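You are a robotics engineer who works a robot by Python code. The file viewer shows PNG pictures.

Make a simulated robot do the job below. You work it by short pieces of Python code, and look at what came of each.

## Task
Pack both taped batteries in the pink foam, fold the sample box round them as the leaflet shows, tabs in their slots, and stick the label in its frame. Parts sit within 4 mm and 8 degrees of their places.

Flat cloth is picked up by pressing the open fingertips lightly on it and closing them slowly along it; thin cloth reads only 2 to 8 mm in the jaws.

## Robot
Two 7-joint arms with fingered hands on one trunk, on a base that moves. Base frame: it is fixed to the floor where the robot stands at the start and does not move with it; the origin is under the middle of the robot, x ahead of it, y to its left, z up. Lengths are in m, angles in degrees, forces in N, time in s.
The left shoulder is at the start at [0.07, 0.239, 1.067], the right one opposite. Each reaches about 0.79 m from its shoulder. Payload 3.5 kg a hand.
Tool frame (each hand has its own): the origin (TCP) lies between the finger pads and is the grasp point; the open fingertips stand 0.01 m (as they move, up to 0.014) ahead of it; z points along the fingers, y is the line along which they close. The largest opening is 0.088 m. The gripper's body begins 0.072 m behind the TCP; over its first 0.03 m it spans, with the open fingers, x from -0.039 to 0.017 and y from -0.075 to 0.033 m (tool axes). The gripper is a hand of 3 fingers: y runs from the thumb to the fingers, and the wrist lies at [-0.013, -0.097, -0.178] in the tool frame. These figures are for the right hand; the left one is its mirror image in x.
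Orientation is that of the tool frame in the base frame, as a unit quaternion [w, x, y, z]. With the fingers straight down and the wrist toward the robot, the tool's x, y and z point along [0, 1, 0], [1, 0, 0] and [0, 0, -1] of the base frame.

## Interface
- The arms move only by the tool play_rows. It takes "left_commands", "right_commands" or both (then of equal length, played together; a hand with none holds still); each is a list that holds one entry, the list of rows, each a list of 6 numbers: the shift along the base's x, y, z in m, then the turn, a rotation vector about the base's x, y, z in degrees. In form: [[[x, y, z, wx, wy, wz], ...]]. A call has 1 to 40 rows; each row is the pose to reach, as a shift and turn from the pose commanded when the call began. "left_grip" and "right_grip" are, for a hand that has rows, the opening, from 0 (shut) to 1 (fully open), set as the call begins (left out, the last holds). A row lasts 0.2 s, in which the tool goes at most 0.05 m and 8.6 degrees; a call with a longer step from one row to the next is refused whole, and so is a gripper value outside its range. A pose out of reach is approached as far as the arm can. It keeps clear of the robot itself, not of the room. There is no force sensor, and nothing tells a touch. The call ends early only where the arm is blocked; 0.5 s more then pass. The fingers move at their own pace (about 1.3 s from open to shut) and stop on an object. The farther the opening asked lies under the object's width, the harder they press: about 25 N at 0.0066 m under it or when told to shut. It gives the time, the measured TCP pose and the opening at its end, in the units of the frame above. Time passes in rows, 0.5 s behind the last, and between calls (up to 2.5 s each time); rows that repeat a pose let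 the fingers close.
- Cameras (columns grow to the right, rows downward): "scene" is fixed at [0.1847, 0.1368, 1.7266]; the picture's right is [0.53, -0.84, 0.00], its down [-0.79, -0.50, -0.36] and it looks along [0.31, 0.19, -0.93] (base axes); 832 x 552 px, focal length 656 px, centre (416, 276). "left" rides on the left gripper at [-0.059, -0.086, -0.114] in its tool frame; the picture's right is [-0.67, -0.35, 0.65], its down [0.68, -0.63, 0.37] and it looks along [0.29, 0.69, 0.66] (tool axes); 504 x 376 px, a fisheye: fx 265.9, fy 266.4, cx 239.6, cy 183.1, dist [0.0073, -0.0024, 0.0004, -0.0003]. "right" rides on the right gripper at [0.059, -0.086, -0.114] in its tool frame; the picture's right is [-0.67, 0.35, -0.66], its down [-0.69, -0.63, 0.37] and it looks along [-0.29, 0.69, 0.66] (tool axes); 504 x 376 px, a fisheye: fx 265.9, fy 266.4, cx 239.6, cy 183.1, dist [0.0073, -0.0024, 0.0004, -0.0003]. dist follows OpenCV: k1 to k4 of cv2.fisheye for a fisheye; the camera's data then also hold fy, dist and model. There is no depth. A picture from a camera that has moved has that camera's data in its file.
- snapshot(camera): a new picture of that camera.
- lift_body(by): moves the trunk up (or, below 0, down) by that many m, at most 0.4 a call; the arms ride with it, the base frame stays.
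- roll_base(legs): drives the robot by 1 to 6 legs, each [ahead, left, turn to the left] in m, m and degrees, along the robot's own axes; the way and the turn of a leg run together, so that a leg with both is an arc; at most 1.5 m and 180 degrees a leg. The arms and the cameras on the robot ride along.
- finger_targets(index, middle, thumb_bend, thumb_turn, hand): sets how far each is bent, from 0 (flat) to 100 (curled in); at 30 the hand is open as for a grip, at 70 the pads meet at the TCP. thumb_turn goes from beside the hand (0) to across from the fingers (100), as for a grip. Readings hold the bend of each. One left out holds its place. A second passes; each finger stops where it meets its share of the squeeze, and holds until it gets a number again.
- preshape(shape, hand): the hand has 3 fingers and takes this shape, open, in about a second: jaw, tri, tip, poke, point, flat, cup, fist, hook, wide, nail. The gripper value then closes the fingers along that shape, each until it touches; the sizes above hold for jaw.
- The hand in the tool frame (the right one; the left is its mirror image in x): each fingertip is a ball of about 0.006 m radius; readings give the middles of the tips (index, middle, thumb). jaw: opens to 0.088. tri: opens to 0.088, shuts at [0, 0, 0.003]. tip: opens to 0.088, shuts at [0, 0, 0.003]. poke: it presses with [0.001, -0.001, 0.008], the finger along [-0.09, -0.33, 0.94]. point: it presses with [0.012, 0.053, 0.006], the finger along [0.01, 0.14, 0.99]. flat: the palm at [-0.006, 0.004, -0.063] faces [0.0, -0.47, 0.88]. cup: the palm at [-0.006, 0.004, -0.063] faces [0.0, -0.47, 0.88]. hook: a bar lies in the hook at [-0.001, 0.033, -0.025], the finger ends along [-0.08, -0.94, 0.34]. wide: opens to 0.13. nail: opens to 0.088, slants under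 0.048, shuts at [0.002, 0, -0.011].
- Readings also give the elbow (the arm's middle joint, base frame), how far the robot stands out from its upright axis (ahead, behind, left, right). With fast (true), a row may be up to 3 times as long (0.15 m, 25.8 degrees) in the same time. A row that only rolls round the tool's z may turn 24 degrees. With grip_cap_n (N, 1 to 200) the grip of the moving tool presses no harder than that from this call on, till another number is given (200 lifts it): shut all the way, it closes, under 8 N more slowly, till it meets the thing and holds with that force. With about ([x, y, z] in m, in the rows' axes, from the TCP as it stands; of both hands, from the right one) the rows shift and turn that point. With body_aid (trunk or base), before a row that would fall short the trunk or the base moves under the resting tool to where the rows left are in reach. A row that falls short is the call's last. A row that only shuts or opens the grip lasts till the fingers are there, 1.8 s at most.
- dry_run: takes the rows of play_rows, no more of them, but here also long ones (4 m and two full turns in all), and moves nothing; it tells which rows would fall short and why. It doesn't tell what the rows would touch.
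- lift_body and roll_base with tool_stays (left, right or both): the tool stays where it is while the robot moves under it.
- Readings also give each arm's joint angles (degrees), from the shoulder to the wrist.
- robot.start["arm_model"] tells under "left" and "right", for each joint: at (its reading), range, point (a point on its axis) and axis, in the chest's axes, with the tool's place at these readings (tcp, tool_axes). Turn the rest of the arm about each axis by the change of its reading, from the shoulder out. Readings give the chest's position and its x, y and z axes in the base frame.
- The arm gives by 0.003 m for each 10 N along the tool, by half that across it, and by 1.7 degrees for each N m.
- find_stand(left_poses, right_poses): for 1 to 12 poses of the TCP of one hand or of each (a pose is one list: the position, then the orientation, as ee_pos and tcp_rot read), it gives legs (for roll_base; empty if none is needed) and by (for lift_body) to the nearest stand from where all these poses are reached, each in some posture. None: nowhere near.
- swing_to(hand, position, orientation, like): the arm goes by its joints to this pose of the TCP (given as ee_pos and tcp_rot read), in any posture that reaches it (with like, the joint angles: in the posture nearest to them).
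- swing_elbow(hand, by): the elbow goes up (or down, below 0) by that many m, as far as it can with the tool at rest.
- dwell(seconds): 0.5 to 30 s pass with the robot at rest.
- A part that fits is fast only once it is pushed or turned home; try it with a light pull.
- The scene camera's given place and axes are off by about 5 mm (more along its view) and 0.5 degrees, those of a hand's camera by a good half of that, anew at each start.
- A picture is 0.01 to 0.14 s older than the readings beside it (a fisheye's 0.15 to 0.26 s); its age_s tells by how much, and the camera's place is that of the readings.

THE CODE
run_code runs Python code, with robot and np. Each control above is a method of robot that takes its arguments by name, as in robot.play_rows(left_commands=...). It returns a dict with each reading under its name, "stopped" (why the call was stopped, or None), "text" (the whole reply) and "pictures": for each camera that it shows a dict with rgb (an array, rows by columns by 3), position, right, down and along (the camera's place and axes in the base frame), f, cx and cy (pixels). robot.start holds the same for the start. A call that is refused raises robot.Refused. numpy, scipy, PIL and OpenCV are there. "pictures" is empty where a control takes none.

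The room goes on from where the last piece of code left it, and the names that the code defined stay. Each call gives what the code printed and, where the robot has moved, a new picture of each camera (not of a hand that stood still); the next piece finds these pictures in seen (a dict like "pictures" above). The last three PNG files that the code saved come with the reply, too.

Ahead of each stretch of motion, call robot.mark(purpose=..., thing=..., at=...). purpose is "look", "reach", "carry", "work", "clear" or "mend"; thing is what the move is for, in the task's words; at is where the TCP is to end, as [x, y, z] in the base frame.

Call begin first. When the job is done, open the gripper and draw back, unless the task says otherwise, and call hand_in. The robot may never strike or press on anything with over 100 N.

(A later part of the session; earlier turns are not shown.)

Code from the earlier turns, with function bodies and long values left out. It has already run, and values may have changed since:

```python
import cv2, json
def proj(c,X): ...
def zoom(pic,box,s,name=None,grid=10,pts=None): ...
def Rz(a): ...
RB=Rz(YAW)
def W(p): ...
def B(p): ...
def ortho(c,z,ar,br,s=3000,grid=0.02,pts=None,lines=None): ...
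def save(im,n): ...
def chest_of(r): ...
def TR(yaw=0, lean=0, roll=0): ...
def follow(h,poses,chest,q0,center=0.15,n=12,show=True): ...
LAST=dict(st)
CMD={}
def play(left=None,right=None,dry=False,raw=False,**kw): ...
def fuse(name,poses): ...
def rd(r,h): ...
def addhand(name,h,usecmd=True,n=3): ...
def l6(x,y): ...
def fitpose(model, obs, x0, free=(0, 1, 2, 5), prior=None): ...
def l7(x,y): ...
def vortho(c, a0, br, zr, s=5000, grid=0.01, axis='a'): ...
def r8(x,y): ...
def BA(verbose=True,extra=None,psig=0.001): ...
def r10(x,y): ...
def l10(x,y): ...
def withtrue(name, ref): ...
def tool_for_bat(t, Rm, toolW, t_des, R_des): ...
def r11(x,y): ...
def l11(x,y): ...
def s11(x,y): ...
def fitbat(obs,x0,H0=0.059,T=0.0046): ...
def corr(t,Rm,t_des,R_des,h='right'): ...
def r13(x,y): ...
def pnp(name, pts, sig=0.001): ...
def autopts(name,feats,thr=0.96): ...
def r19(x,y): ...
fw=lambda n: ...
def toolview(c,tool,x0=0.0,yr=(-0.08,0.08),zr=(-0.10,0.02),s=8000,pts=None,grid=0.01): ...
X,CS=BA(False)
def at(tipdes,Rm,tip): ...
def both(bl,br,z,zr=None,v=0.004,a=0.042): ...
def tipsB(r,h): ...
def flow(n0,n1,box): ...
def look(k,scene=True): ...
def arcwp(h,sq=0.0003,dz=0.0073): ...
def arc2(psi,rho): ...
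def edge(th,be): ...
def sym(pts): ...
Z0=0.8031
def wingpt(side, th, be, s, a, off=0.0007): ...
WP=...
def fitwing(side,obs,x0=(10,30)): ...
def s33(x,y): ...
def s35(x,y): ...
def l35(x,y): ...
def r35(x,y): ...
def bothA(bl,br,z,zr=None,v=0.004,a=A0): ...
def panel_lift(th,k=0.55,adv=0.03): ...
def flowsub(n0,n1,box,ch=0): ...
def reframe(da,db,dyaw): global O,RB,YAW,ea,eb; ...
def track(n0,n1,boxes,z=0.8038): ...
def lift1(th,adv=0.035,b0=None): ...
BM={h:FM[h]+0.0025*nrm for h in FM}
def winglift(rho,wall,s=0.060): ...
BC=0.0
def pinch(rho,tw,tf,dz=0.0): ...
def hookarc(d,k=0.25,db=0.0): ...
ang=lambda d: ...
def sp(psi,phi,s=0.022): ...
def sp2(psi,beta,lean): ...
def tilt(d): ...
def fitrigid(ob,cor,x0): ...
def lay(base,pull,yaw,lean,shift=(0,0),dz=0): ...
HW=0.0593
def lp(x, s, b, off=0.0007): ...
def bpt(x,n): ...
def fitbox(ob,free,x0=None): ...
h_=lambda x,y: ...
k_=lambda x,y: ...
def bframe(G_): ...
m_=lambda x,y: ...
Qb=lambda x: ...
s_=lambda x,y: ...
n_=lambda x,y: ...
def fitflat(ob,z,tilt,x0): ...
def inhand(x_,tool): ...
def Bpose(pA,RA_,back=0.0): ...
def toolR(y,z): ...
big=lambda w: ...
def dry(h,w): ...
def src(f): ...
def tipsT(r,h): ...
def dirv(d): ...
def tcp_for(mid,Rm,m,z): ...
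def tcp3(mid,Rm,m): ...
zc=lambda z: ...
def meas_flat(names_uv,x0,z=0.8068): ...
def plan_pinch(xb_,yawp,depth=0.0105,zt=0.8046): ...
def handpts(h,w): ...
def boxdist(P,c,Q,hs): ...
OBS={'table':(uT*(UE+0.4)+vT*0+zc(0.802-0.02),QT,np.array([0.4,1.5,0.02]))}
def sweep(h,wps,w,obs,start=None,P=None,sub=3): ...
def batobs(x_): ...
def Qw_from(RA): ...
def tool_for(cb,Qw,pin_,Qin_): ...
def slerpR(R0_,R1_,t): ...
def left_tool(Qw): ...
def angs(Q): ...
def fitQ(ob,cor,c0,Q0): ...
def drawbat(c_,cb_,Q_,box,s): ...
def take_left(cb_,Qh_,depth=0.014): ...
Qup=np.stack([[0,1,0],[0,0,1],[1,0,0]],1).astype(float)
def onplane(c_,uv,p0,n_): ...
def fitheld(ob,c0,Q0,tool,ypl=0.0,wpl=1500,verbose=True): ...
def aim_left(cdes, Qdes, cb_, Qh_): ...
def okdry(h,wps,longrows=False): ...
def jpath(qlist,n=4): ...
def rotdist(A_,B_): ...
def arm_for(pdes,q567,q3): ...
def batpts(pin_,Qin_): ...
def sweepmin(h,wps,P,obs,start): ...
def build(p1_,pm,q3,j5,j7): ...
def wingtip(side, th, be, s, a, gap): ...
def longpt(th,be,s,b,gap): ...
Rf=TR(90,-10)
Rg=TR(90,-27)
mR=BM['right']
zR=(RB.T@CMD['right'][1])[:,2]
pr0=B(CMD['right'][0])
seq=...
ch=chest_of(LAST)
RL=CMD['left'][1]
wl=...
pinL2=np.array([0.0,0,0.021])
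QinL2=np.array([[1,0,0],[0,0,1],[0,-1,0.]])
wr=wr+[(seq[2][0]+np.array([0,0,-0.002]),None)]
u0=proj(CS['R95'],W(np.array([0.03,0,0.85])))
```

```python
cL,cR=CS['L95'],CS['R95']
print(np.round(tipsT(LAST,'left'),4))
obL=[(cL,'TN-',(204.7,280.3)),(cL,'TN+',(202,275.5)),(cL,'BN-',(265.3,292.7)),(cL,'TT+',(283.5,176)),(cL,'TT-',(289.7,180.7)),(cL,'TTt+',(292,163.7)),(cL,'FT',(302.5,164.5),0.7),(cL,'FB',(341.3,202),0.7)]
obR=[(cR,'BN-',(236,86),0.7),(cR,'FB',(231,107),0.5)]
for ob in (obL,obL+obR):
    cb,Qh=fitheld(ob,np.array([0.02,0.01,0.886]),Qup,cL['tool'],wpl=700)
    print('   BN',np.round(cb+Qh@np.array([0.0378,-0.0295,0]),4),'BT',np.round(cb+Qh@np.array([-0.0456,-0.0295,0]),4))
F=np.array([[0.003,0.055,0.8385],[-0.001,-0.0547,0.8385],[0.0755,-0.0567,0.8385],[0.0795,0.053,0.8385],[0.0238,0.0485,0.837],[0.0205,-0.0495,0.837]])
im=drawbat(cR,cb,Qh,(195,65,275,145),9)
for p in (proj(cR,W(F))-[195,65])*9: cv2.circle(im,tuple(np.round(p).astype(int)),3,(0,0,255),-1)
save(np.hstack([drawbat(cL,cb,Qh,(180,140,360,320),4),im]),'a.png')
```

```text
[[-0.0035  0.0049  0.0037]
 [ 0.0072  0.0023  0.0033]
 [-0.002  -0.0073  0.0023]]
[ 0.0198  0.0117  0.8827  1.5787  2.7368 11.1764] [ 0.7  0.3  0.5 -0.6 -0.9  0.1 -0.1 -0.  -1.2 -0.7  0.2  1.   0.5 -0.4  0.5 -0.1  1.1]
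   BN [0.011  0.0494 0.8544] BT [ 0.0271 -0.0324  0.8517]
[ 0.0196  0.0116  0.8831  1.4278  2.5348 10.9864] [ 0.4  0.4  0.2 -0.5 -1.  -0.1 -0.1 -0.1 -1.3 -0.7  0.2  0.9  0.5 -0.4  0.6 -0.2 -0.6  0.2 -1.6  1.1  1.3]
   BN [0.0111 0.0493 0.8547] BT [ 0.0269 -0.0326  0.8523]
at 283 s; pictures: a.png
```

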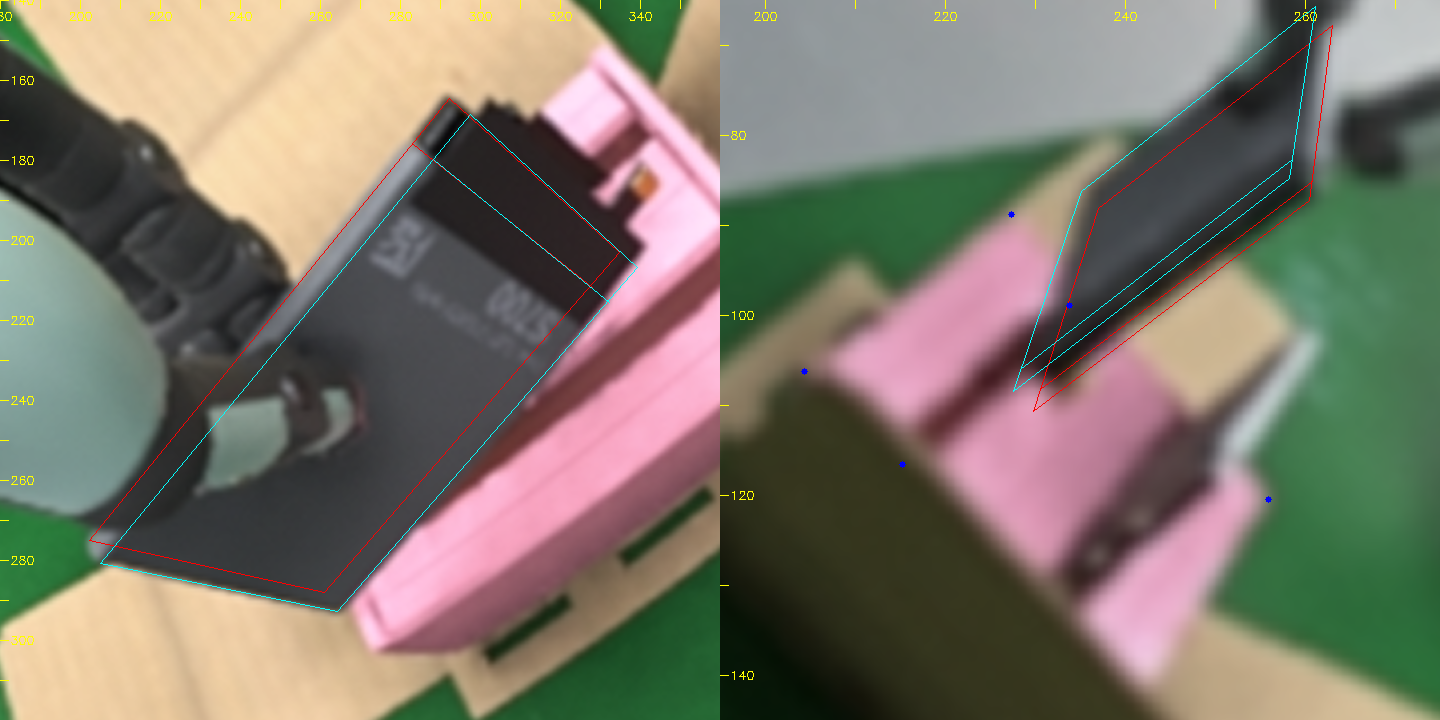

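```python
off=np.array([-1.3,0.5])
obR=[(cR,'BN-',np.array((236,86))+off,1.2),(cR,'FB',np.array((231,107))+off,1.2)]
cb,Qh=fitheld(obL+obR,np.array([0.02,0.01,0.886]),Qup,cL['tool'],wpl=700,ypl=-0.0015)
print('   BN',np.round(cb+Qh@np.array([0.0378,-0.0295,0]),4),'BT',np.round(cb+Qh@np.array([-0.0456,-0.0295,0]),4))
Qs=Rz(-1.5)@Qup; cnow=np.array([0.0232,0.0098,0.872])
p_,R_=aim_left(cnow,Qs,cb,Qh); print(np.round(p_,4))
ok,t=okdry('left',[(p_,R_,0.01),(p_-zc(0.032),None)]); print(t)
if ok:
    r=play(left=[(p_+zc(0.002),R_,0.01),(p_,None)])
    look(96)
    cL=CS['L96']
    save(zoom(cL,(170,140,400,340),4.8),'a.png')
    save(ortho(cL,0.8385,(-0.02,0.06),(-0.07,0.07),s=8000,grid=0.005),'b.png')
    save(zoom(CS['R96'],(195,65,275,145),11,grid=5),'c.png')
```

```text
[ 0.0192  0.0112  0.8838  0.9031  2.2489 10.5644] [ 0.2  0.8 -0.  -0.1 -0.8 -0.4 -0.3 -0.1 -1.3 -0.6  0.2  0.8  0.6 -0.5  1.  -0.6  0.5 -0.4 -2.1  1.2  0.7]
   BN [0.0111 0.0487 0.855 ] BT [ 0.0263 -0.0333  0.8534]
[0.0241 0.0096 0.8933]
every row is in reach
left fingertips at the last pose, as now bent (base frame): [[0.425, 0.249, 0.859], [0.418, 0.257, 0.858], [0.413, 0.245, 0.858]]
t 284.0 stopped None
left [0.0248 0.0101 0.8941] y [ 0.977 -0.209  0.039] z [ 0.036 -0.016 -0.999] w 0.0 q [58.5, 29.6, -42.7, 126.1, 76.3, -132.8, 107.9]
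right [ 0.0625 -0.2865  0.9168] y [0.    0.984 0.179] z [-0.008  0.179 -0.984] w 0.0388 q [48.8, 71.9, -27.9, 95.2, -86.4, 90.4, 90.3]
   left meas-cmd mm [0.7 0.4 0.8] deg [ 0.22  0.06 -0.  ]
L96 tool [0.0253 0.01   0.8942] dev mm [[1.7, 0.3, 1.1], [-0.5, 0.1, -0.1], [-1.2, -0.4, -1.0]] [[0.23, 0.03, -0.09], [-0.0, 0.01, 0.05], [-0.23, -0.04, 0.05]]
R96 tool [ 0.062  -0.2852  0.9171] dev mm [[0.3, 0.5, -0.1], [0.4, -1.3, -0.3], [-0.7, 0.8, 0.3]] [[0.17, 0.06, -0.02], [0.07, 0.19, 0.05], [-0.24, -0.25, -0.03]]
at 284 s; pictures: scene, left, a.png, b.png, c.png
```

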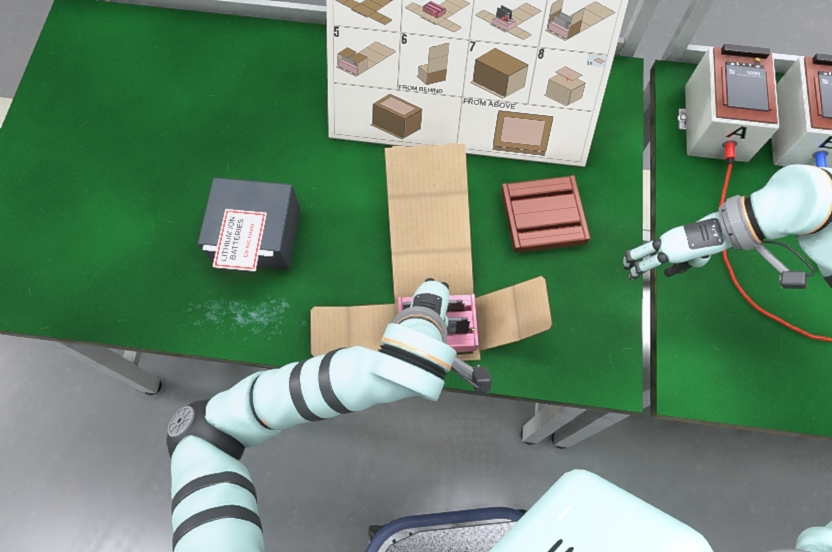

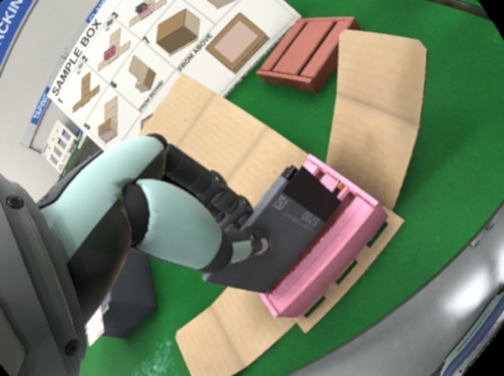

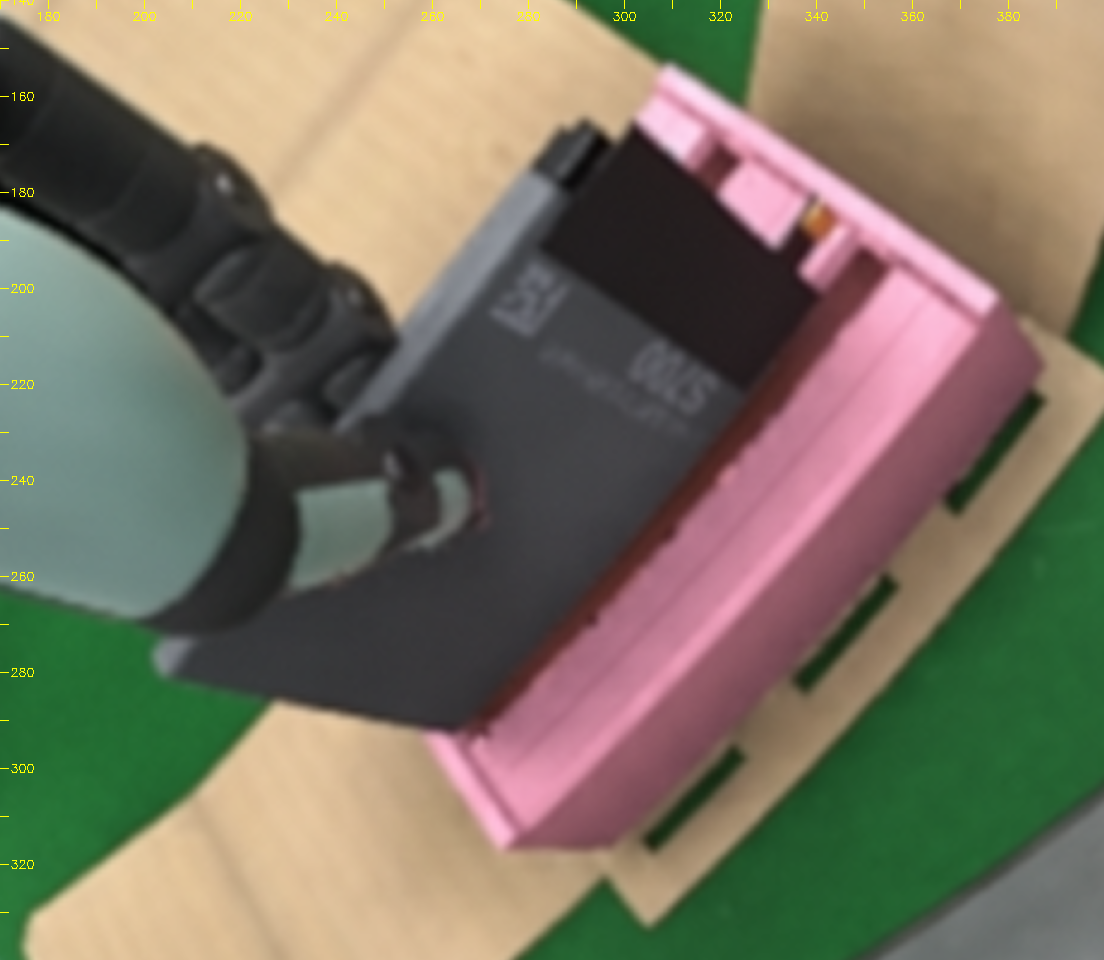

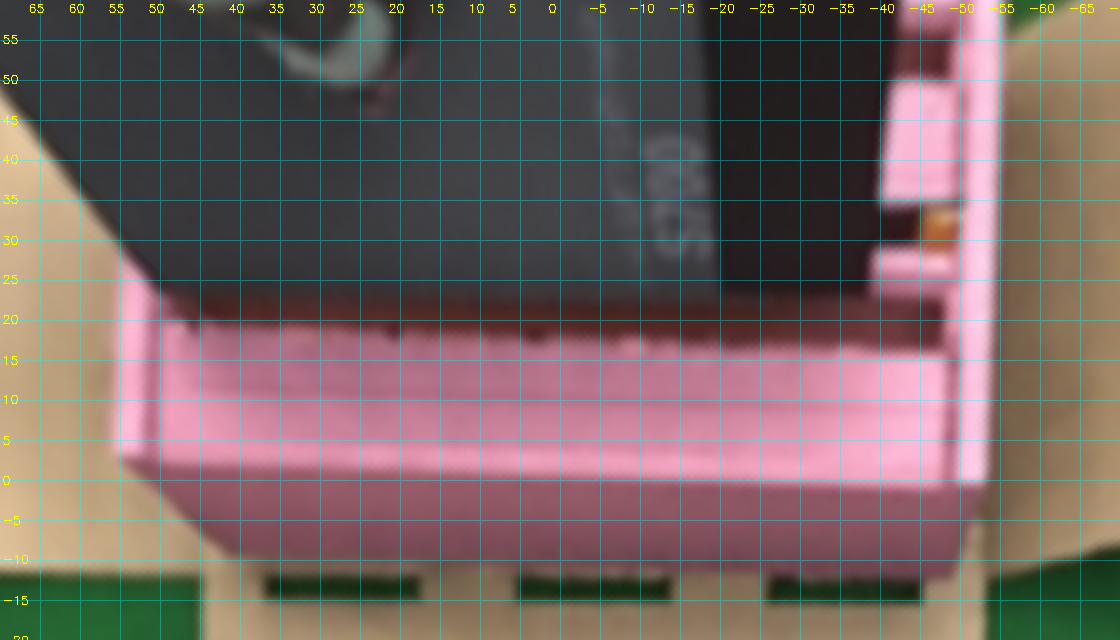

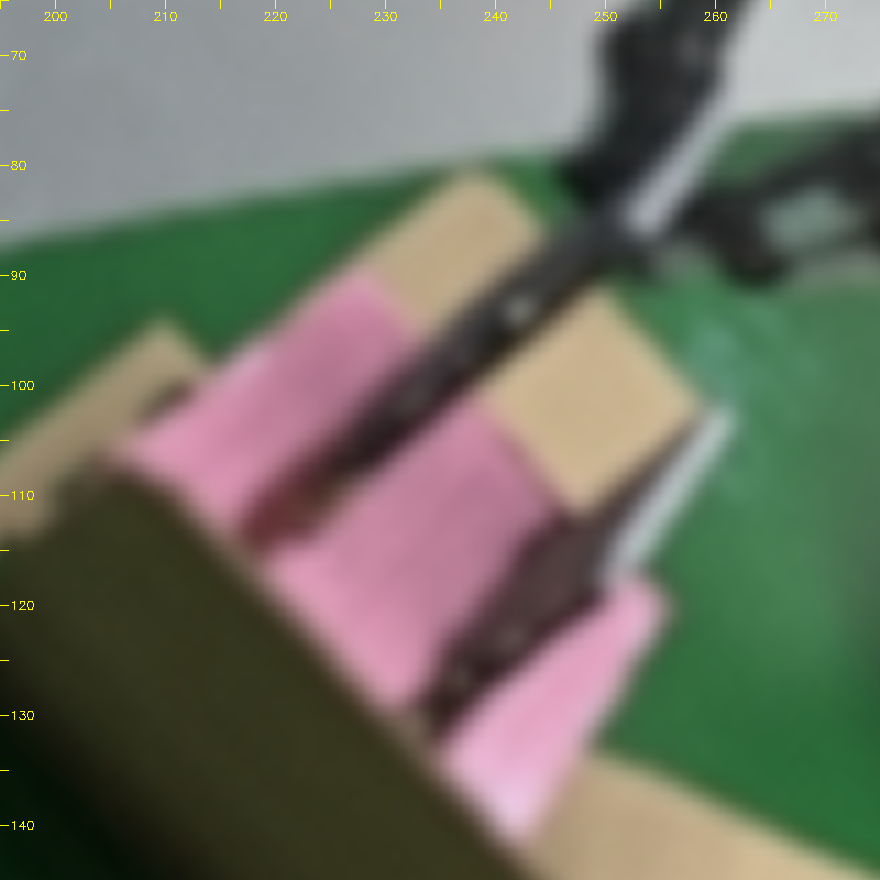

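```python
p_,R_=aim_left(cnow+np.array([0.0,0.0013,0]),Rz(-1.9)@Qs,cnow,Qs)
r=play(left=[(p_-zc(0.001),R_),(p_-zc(0.013),None,0.004)])
look(97)
cL=CS['L97']
save(zoom(cL,(170,140,400,340),4.8),'a.png')
save(np.vstack([ortho(CS[n],0.8038,(-0.02,0.02),(-0.07,0.07),s=8000,grid=0.005) for n in('L96','L97')]),'b.png')
save(np.hstack([zoom(CS[n],(195,65,275,145),8,grid=5) for n in('R96','R97')]),'c.png')
```

```text
t 285.3 stopped None
left [0.0256 0.0119 0.8855] y [ 0.97  -0.238  0.041] z [ 0.037 -0.021 -0.999] w 0.0 q [56.6, 30.3, -42.3, 126.0, 72.9, -128.1, 102.5]
right [ 0.0616 -0.2862  0.9169] y [0.    0.984 0.179] z [-0.008  0.179 -0.984] w 0.0388 q [48.9, 71.7, -28.1, 95.0, -86.5, 90.4, 90.2]
   left meas-cmd mm [1.5 0.9 5.2] deg [ 0.04 -0.04  0.18]
L97 tool [0.0256 0.0117 0.8848] dev mm [[1.4, 0.6, 3.8], [0.1, 0.1, 0.7], [-1.4, -0.8, -4.5]] [[-0.01, -0.09, -0.06], [0.02, 0.02, 0.12], [-0.02, 0.06, -0.06]]
R97 tool [ 0.0614 -0.2855  0.917 ] dev mm [[-0.1, -0.6, -0.4], [0.2, -0.6, -0.1], [-0.1, 1.2, 0.4]] [[0.16, -0.01, 0.02], [0.08, 0.23, 0.03], [-0.23, -0.22, -0.05]]
at 285 s; pictures: scene, left, a.png, b.png, c.png
```

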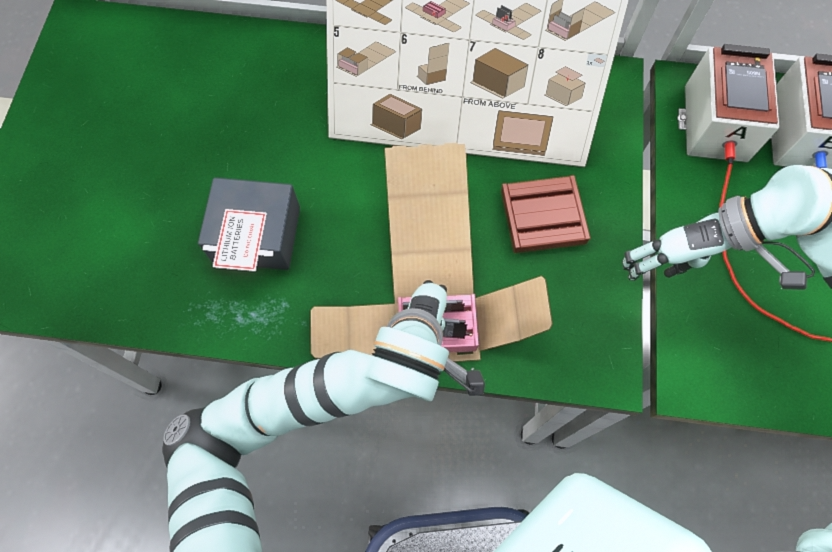

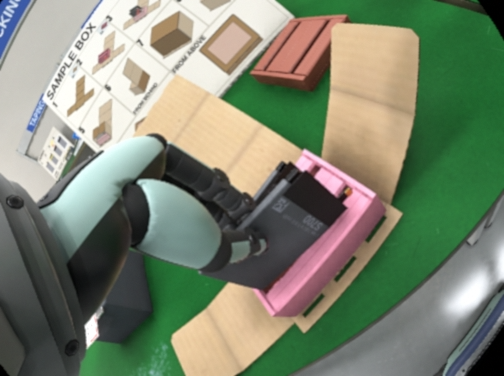

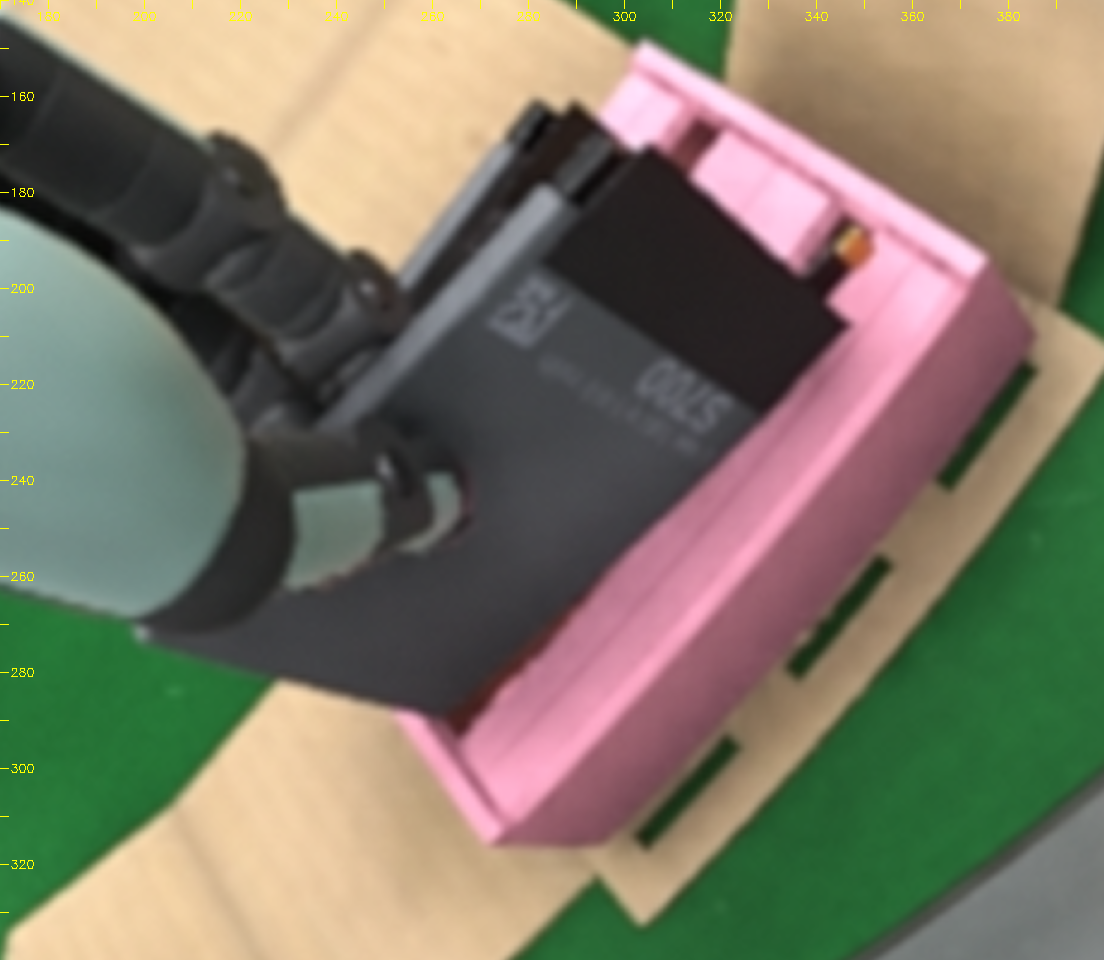

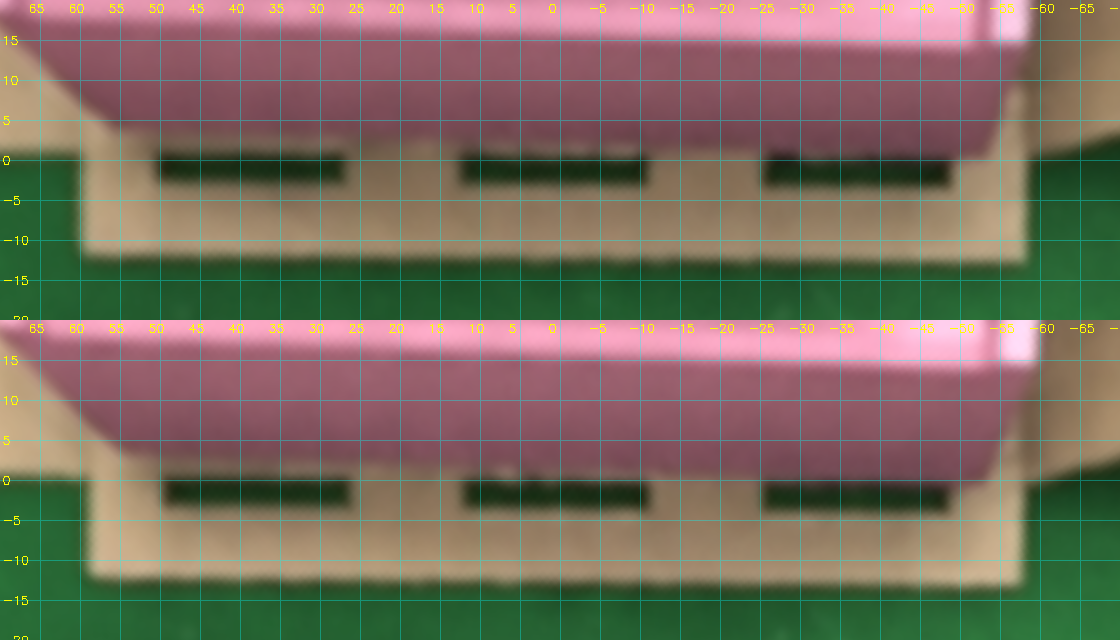

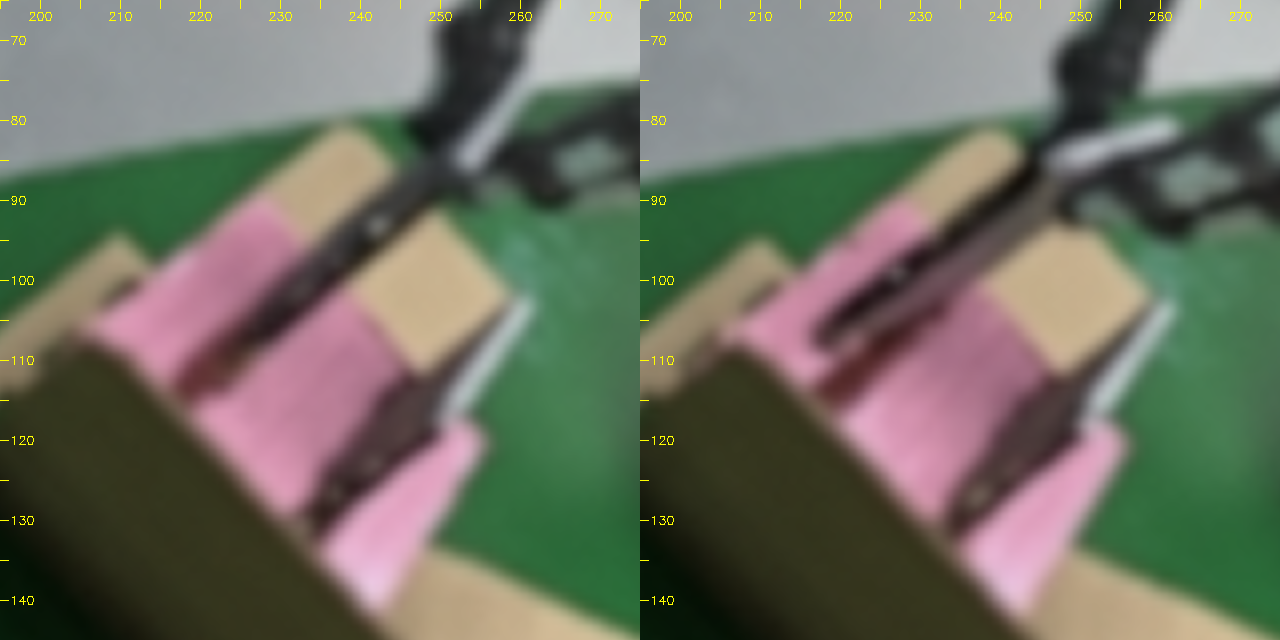

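```python
robot.mark(purpose='mend',thing='battery 2 (missed the front slot; lift and realign)',at=W(p_+zc(0.001)).tolist())
r=play(left=[(p_-zc(0.002),None,0.006),(p_,None)])
look(98)
cL=CS['L98']; cR=CS['R98']
print(np.round(tipsT(LAST,'left'),4))
save(zoom(cL,(170,140,400,340),4.8),'a.png')
save(ortho(cL,0.8385,(-0.02,0.06),(-0.07,0.07),s=8000,grid=0.005),'b.png')
save(zoom(cR,(195,65,275,145),11,grid=5),'c.png')
```

```text
t 286.4 stopped None
left [0.0243 0.013  0.8931] y [ 0.97  -0.24   0.038] z [ 0.035 -0.019 -0.999] w 0.0 q [57.9, 30.4, -42.0, 126.4, 75.6, -130.0, 104.3]
right [ 0.0623 -0.2864  0.917 ] y [0.    0.984 0.179] z [-0.008  0.179 -0.984] w 0.0388 q [48.8, 71.9, -27.9, 95.2, -86.4, 90.4, 90.3]
   left meas-cmd mm [ 0.1  2.1 -0.2] deg [0.11 0.1  0.09]
L98 tool [0.0249 0.0119 0.8938] dev mm [[1.4, -0.1, 1.2], [-0.6, 1.1, -0.7], [-0.7, -1.0, -0.5]] [[0.01, 0.09, -0.01], [0.05, 0.01, 0.05], [-0.06, -0.1, -0.04]]
R98 tool [ 0.0616 -0.2855  0.9174] dev mm [[-0.5, -0.4, 0.3], [0.7, -0.8, -0.4], [-0.3, 1.2, 0.0]] [[0.16, 0.1, -0.04], [0.07, 0.17, 0.06], [-0.23, -0.27, -0.02]]
[[-0.0058  0.0028  0.0024]
 [ 0.0101  0.0062  0.0048]
 [ 0.0024 -0.0072  0.0021]]
at 286 s; pictures: scene, left, a.png, b.png, c.png
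```

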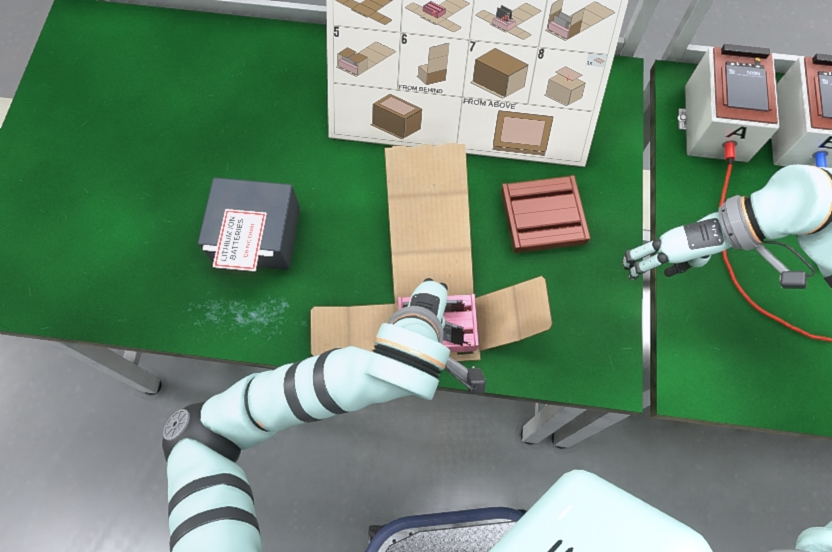

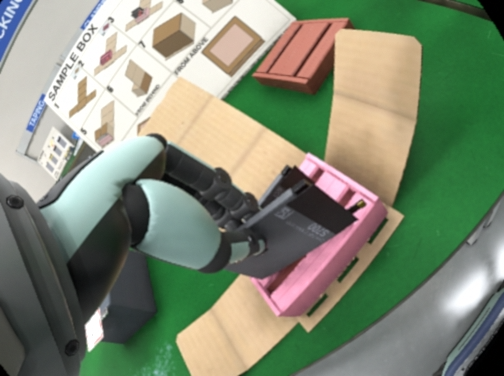

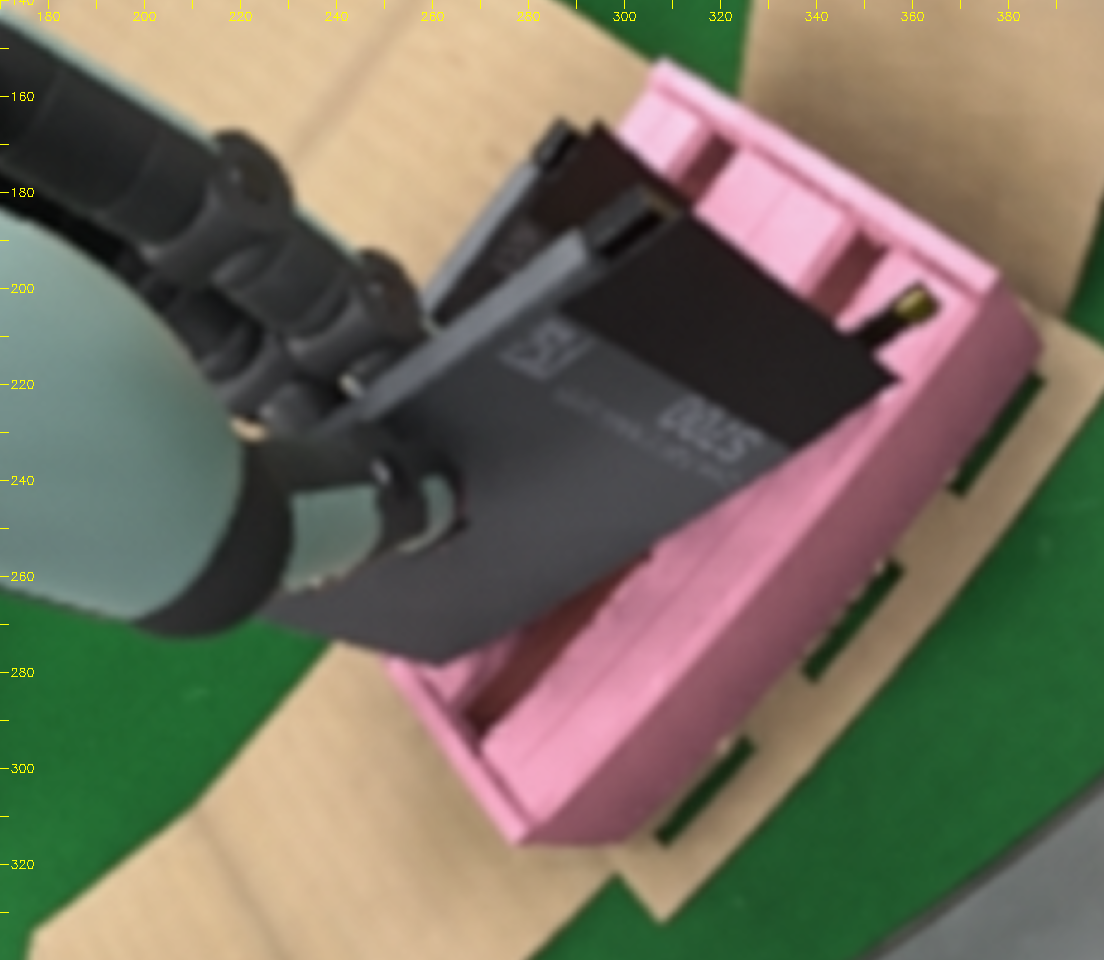

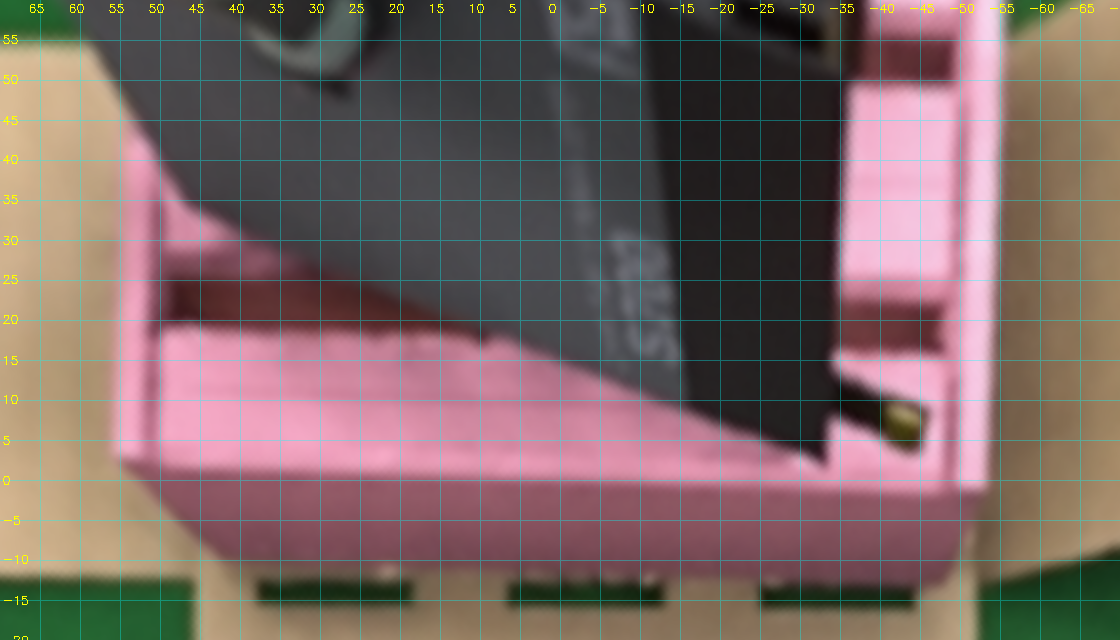

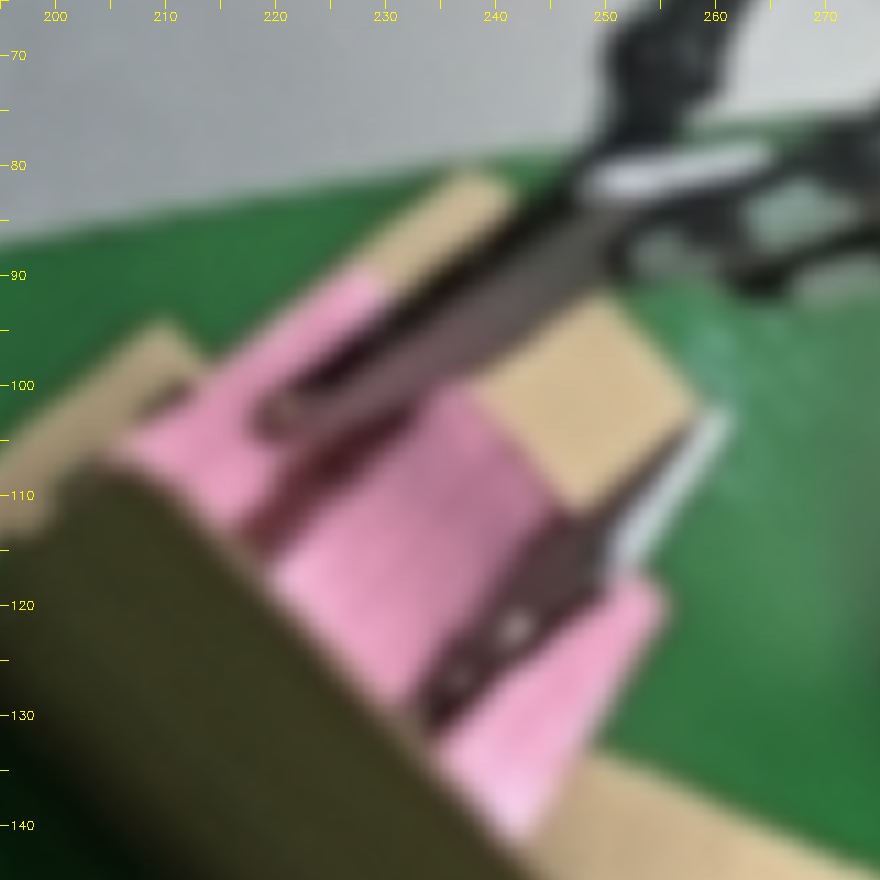

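```python
cS=CS['S98']
obL=[(cL,'BN-',(261.5,278.7)),(cL,'TT+',(290,188)),(cL,'TT-',(294,194.3)),(cL,'TTt+',(304,177.8)),(cL,'FT',(314,182),0.7),(cL,'FB',(357.7,218.7),0.7)]
obR=[(cR,'TN+',np.array((265,80))+off,0.6),(cR,'FB',np.array((218.3,102))+off,0.6)]
for ob in(obL,obL+obR):
    cb,Qh=fitheld(ob,np.array([0.02,0.01,0.873]),Rz(-22)@Qup,cL['tool'],wpl=700,ypl=-0.0015)
    print('   BN',np.round(cb+Qh@np.array([0.0378,-0.0295,0]),4),'BT',np.round(cb+Qh@np.array([-0.0456,-0.0295,0]),4))
save(np.hstack([drawbat(cL,cb,Qh,(190,140,370,320),4),drawbat(cR,cb,Qh,(195,65,275,145),9)]),'a.png')
save(drawbat(cS,cb,Qh,(420,285,490,365),12),'b.png')
```

```text
[ 0.0225  0.0114  0.872  -1.7234  4.3902 -2.157 ] [-0.4  0.2  1.1 -0.5 -0.1  0.3 -1.   0.5 -0.1 -0.2  0.6 -0.4 -0.3]
   BN [0.0356 0.0451 0.8404] BT [ 0.0016 -0.031   0.8452]
[ 0.0225  0.0117  0.8718 -1.9963  2.7151 -0.4028] [-0.7  0.8  1.2 -0.2  0.3  0.4 -1.   0.5 -0.  -0.4 -0.5 -1.9  1.5  2.3 -2.3 -1.8  0.1]
   BN [0.0354 0.0456 0.8404] BT [ 0.0038 -0.0314  0.8446]
at 286 s; pictures: a.png, b.png
```

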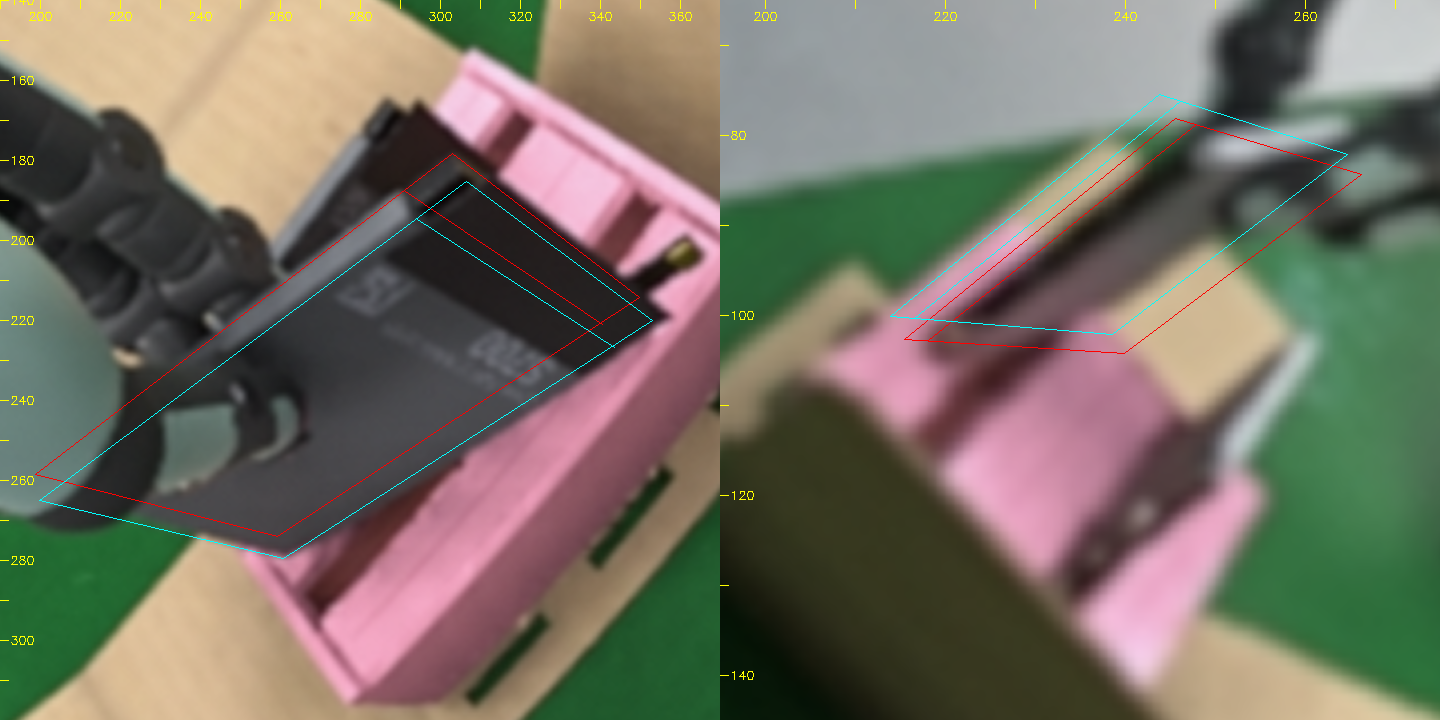

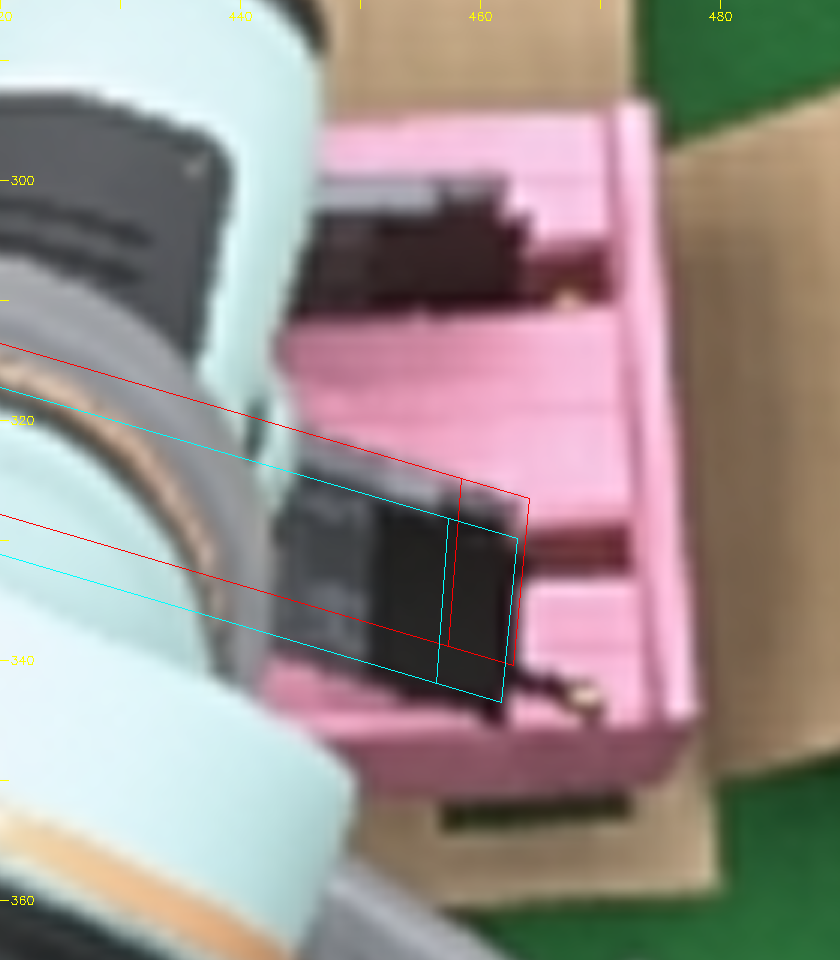

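```python
Qs=Rz(-1.5)@Qup; cnow=np.array([0.0228,0.008,0.878])
p_,R_=aim_left(cnow,Qs,cb,Qh); print(np.round(p_,4),np.round(RB.T@R_,3))
cur=B(CMD['left'][0])
wq=[(cur+zc(0.005),None),(p_,R_,0.01),(p_,None),(p_,None)]
ok,t=okdry('left',wq+[(p_-zc(0.038),None)]); print(t)
if ok:
    r=play(left=wq)
    print(np.round(tipsT(LAST,'left'),4))
    look(99)
    cL=CS['L99']; cR=CS['R99']; cS=CS['S99']
    save(zoom(cL,(170,140,400,340),4.8),'a.png')
    save(ortho(cL,0.8385,(-0.02,0.06),(-0.07,0.07),s=8000,grid=0.005),'b.png')
    save(zoom(cR,(195,60,275,140),11,grid=5),'c.png')
```

```text
[0.0239 0.0067 0.8995] [[-0.121  0.99   0.074]
 [ 0.992  0.118  0.042]
 [ 0.033  0.078 -0.996]]
every row is in reach
left fingertips at the last pose, as now bent (base frame): [[0.427, 0.245, 0.859], [0.418, 0.259, 0.858], [0.414, 0.244, 0.859]]
t 288.4 stopped None
left [0.024  0.0068 0.9002] y [0.99  0.121 0.076] z [ 0.071  0.046 -0.996] w 0.0 q [73.4, 31.0, -58.0, 123.2, 95.7, -153.6, 153.1]
right [ 0.0624 -0.2863  0.9169] y [0.    0.984 0.179] z [-0.008  0.179 -0.984] w 0.0388 q [48.7, 71.8, -28.0, 95.2, -86.5, 90.3, 90.3]
   left meas-cmd mm [0.1 0.1 0.7] deg [0.18 0.16 0.21]
[[-0.0036  0.0051  0.0044]
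 [ 0.0084  0.0039  0.0038]
 [ 0.0006 -0.0067  0.0037]]
L99 tool [0.0247 0.0069 0.9006] dev mm [[1.5, 0.2, 1.4], [-0.7, -0.1, -0.4], [-0.8, -0.2, -1.0]] [[0.17, 0.05, 0.0], [0.01, 0.06, 0.1], [-0.18, -0.11, -0.11]]
R99 tool [ 0.0616 -0.2855  0.9173] dev mm [[-0.4, -0.4, 0.3], [0.7, -0.8, -0.4], [-0.3, 1.2, 0.1]] [[0.17, 0.1, -0.04], [0.07, 0.17, 0.06], [-0.24, -0.27, -0.02]]
at 288 s; pictures: scene, left, a.png, b.png, c.png
```

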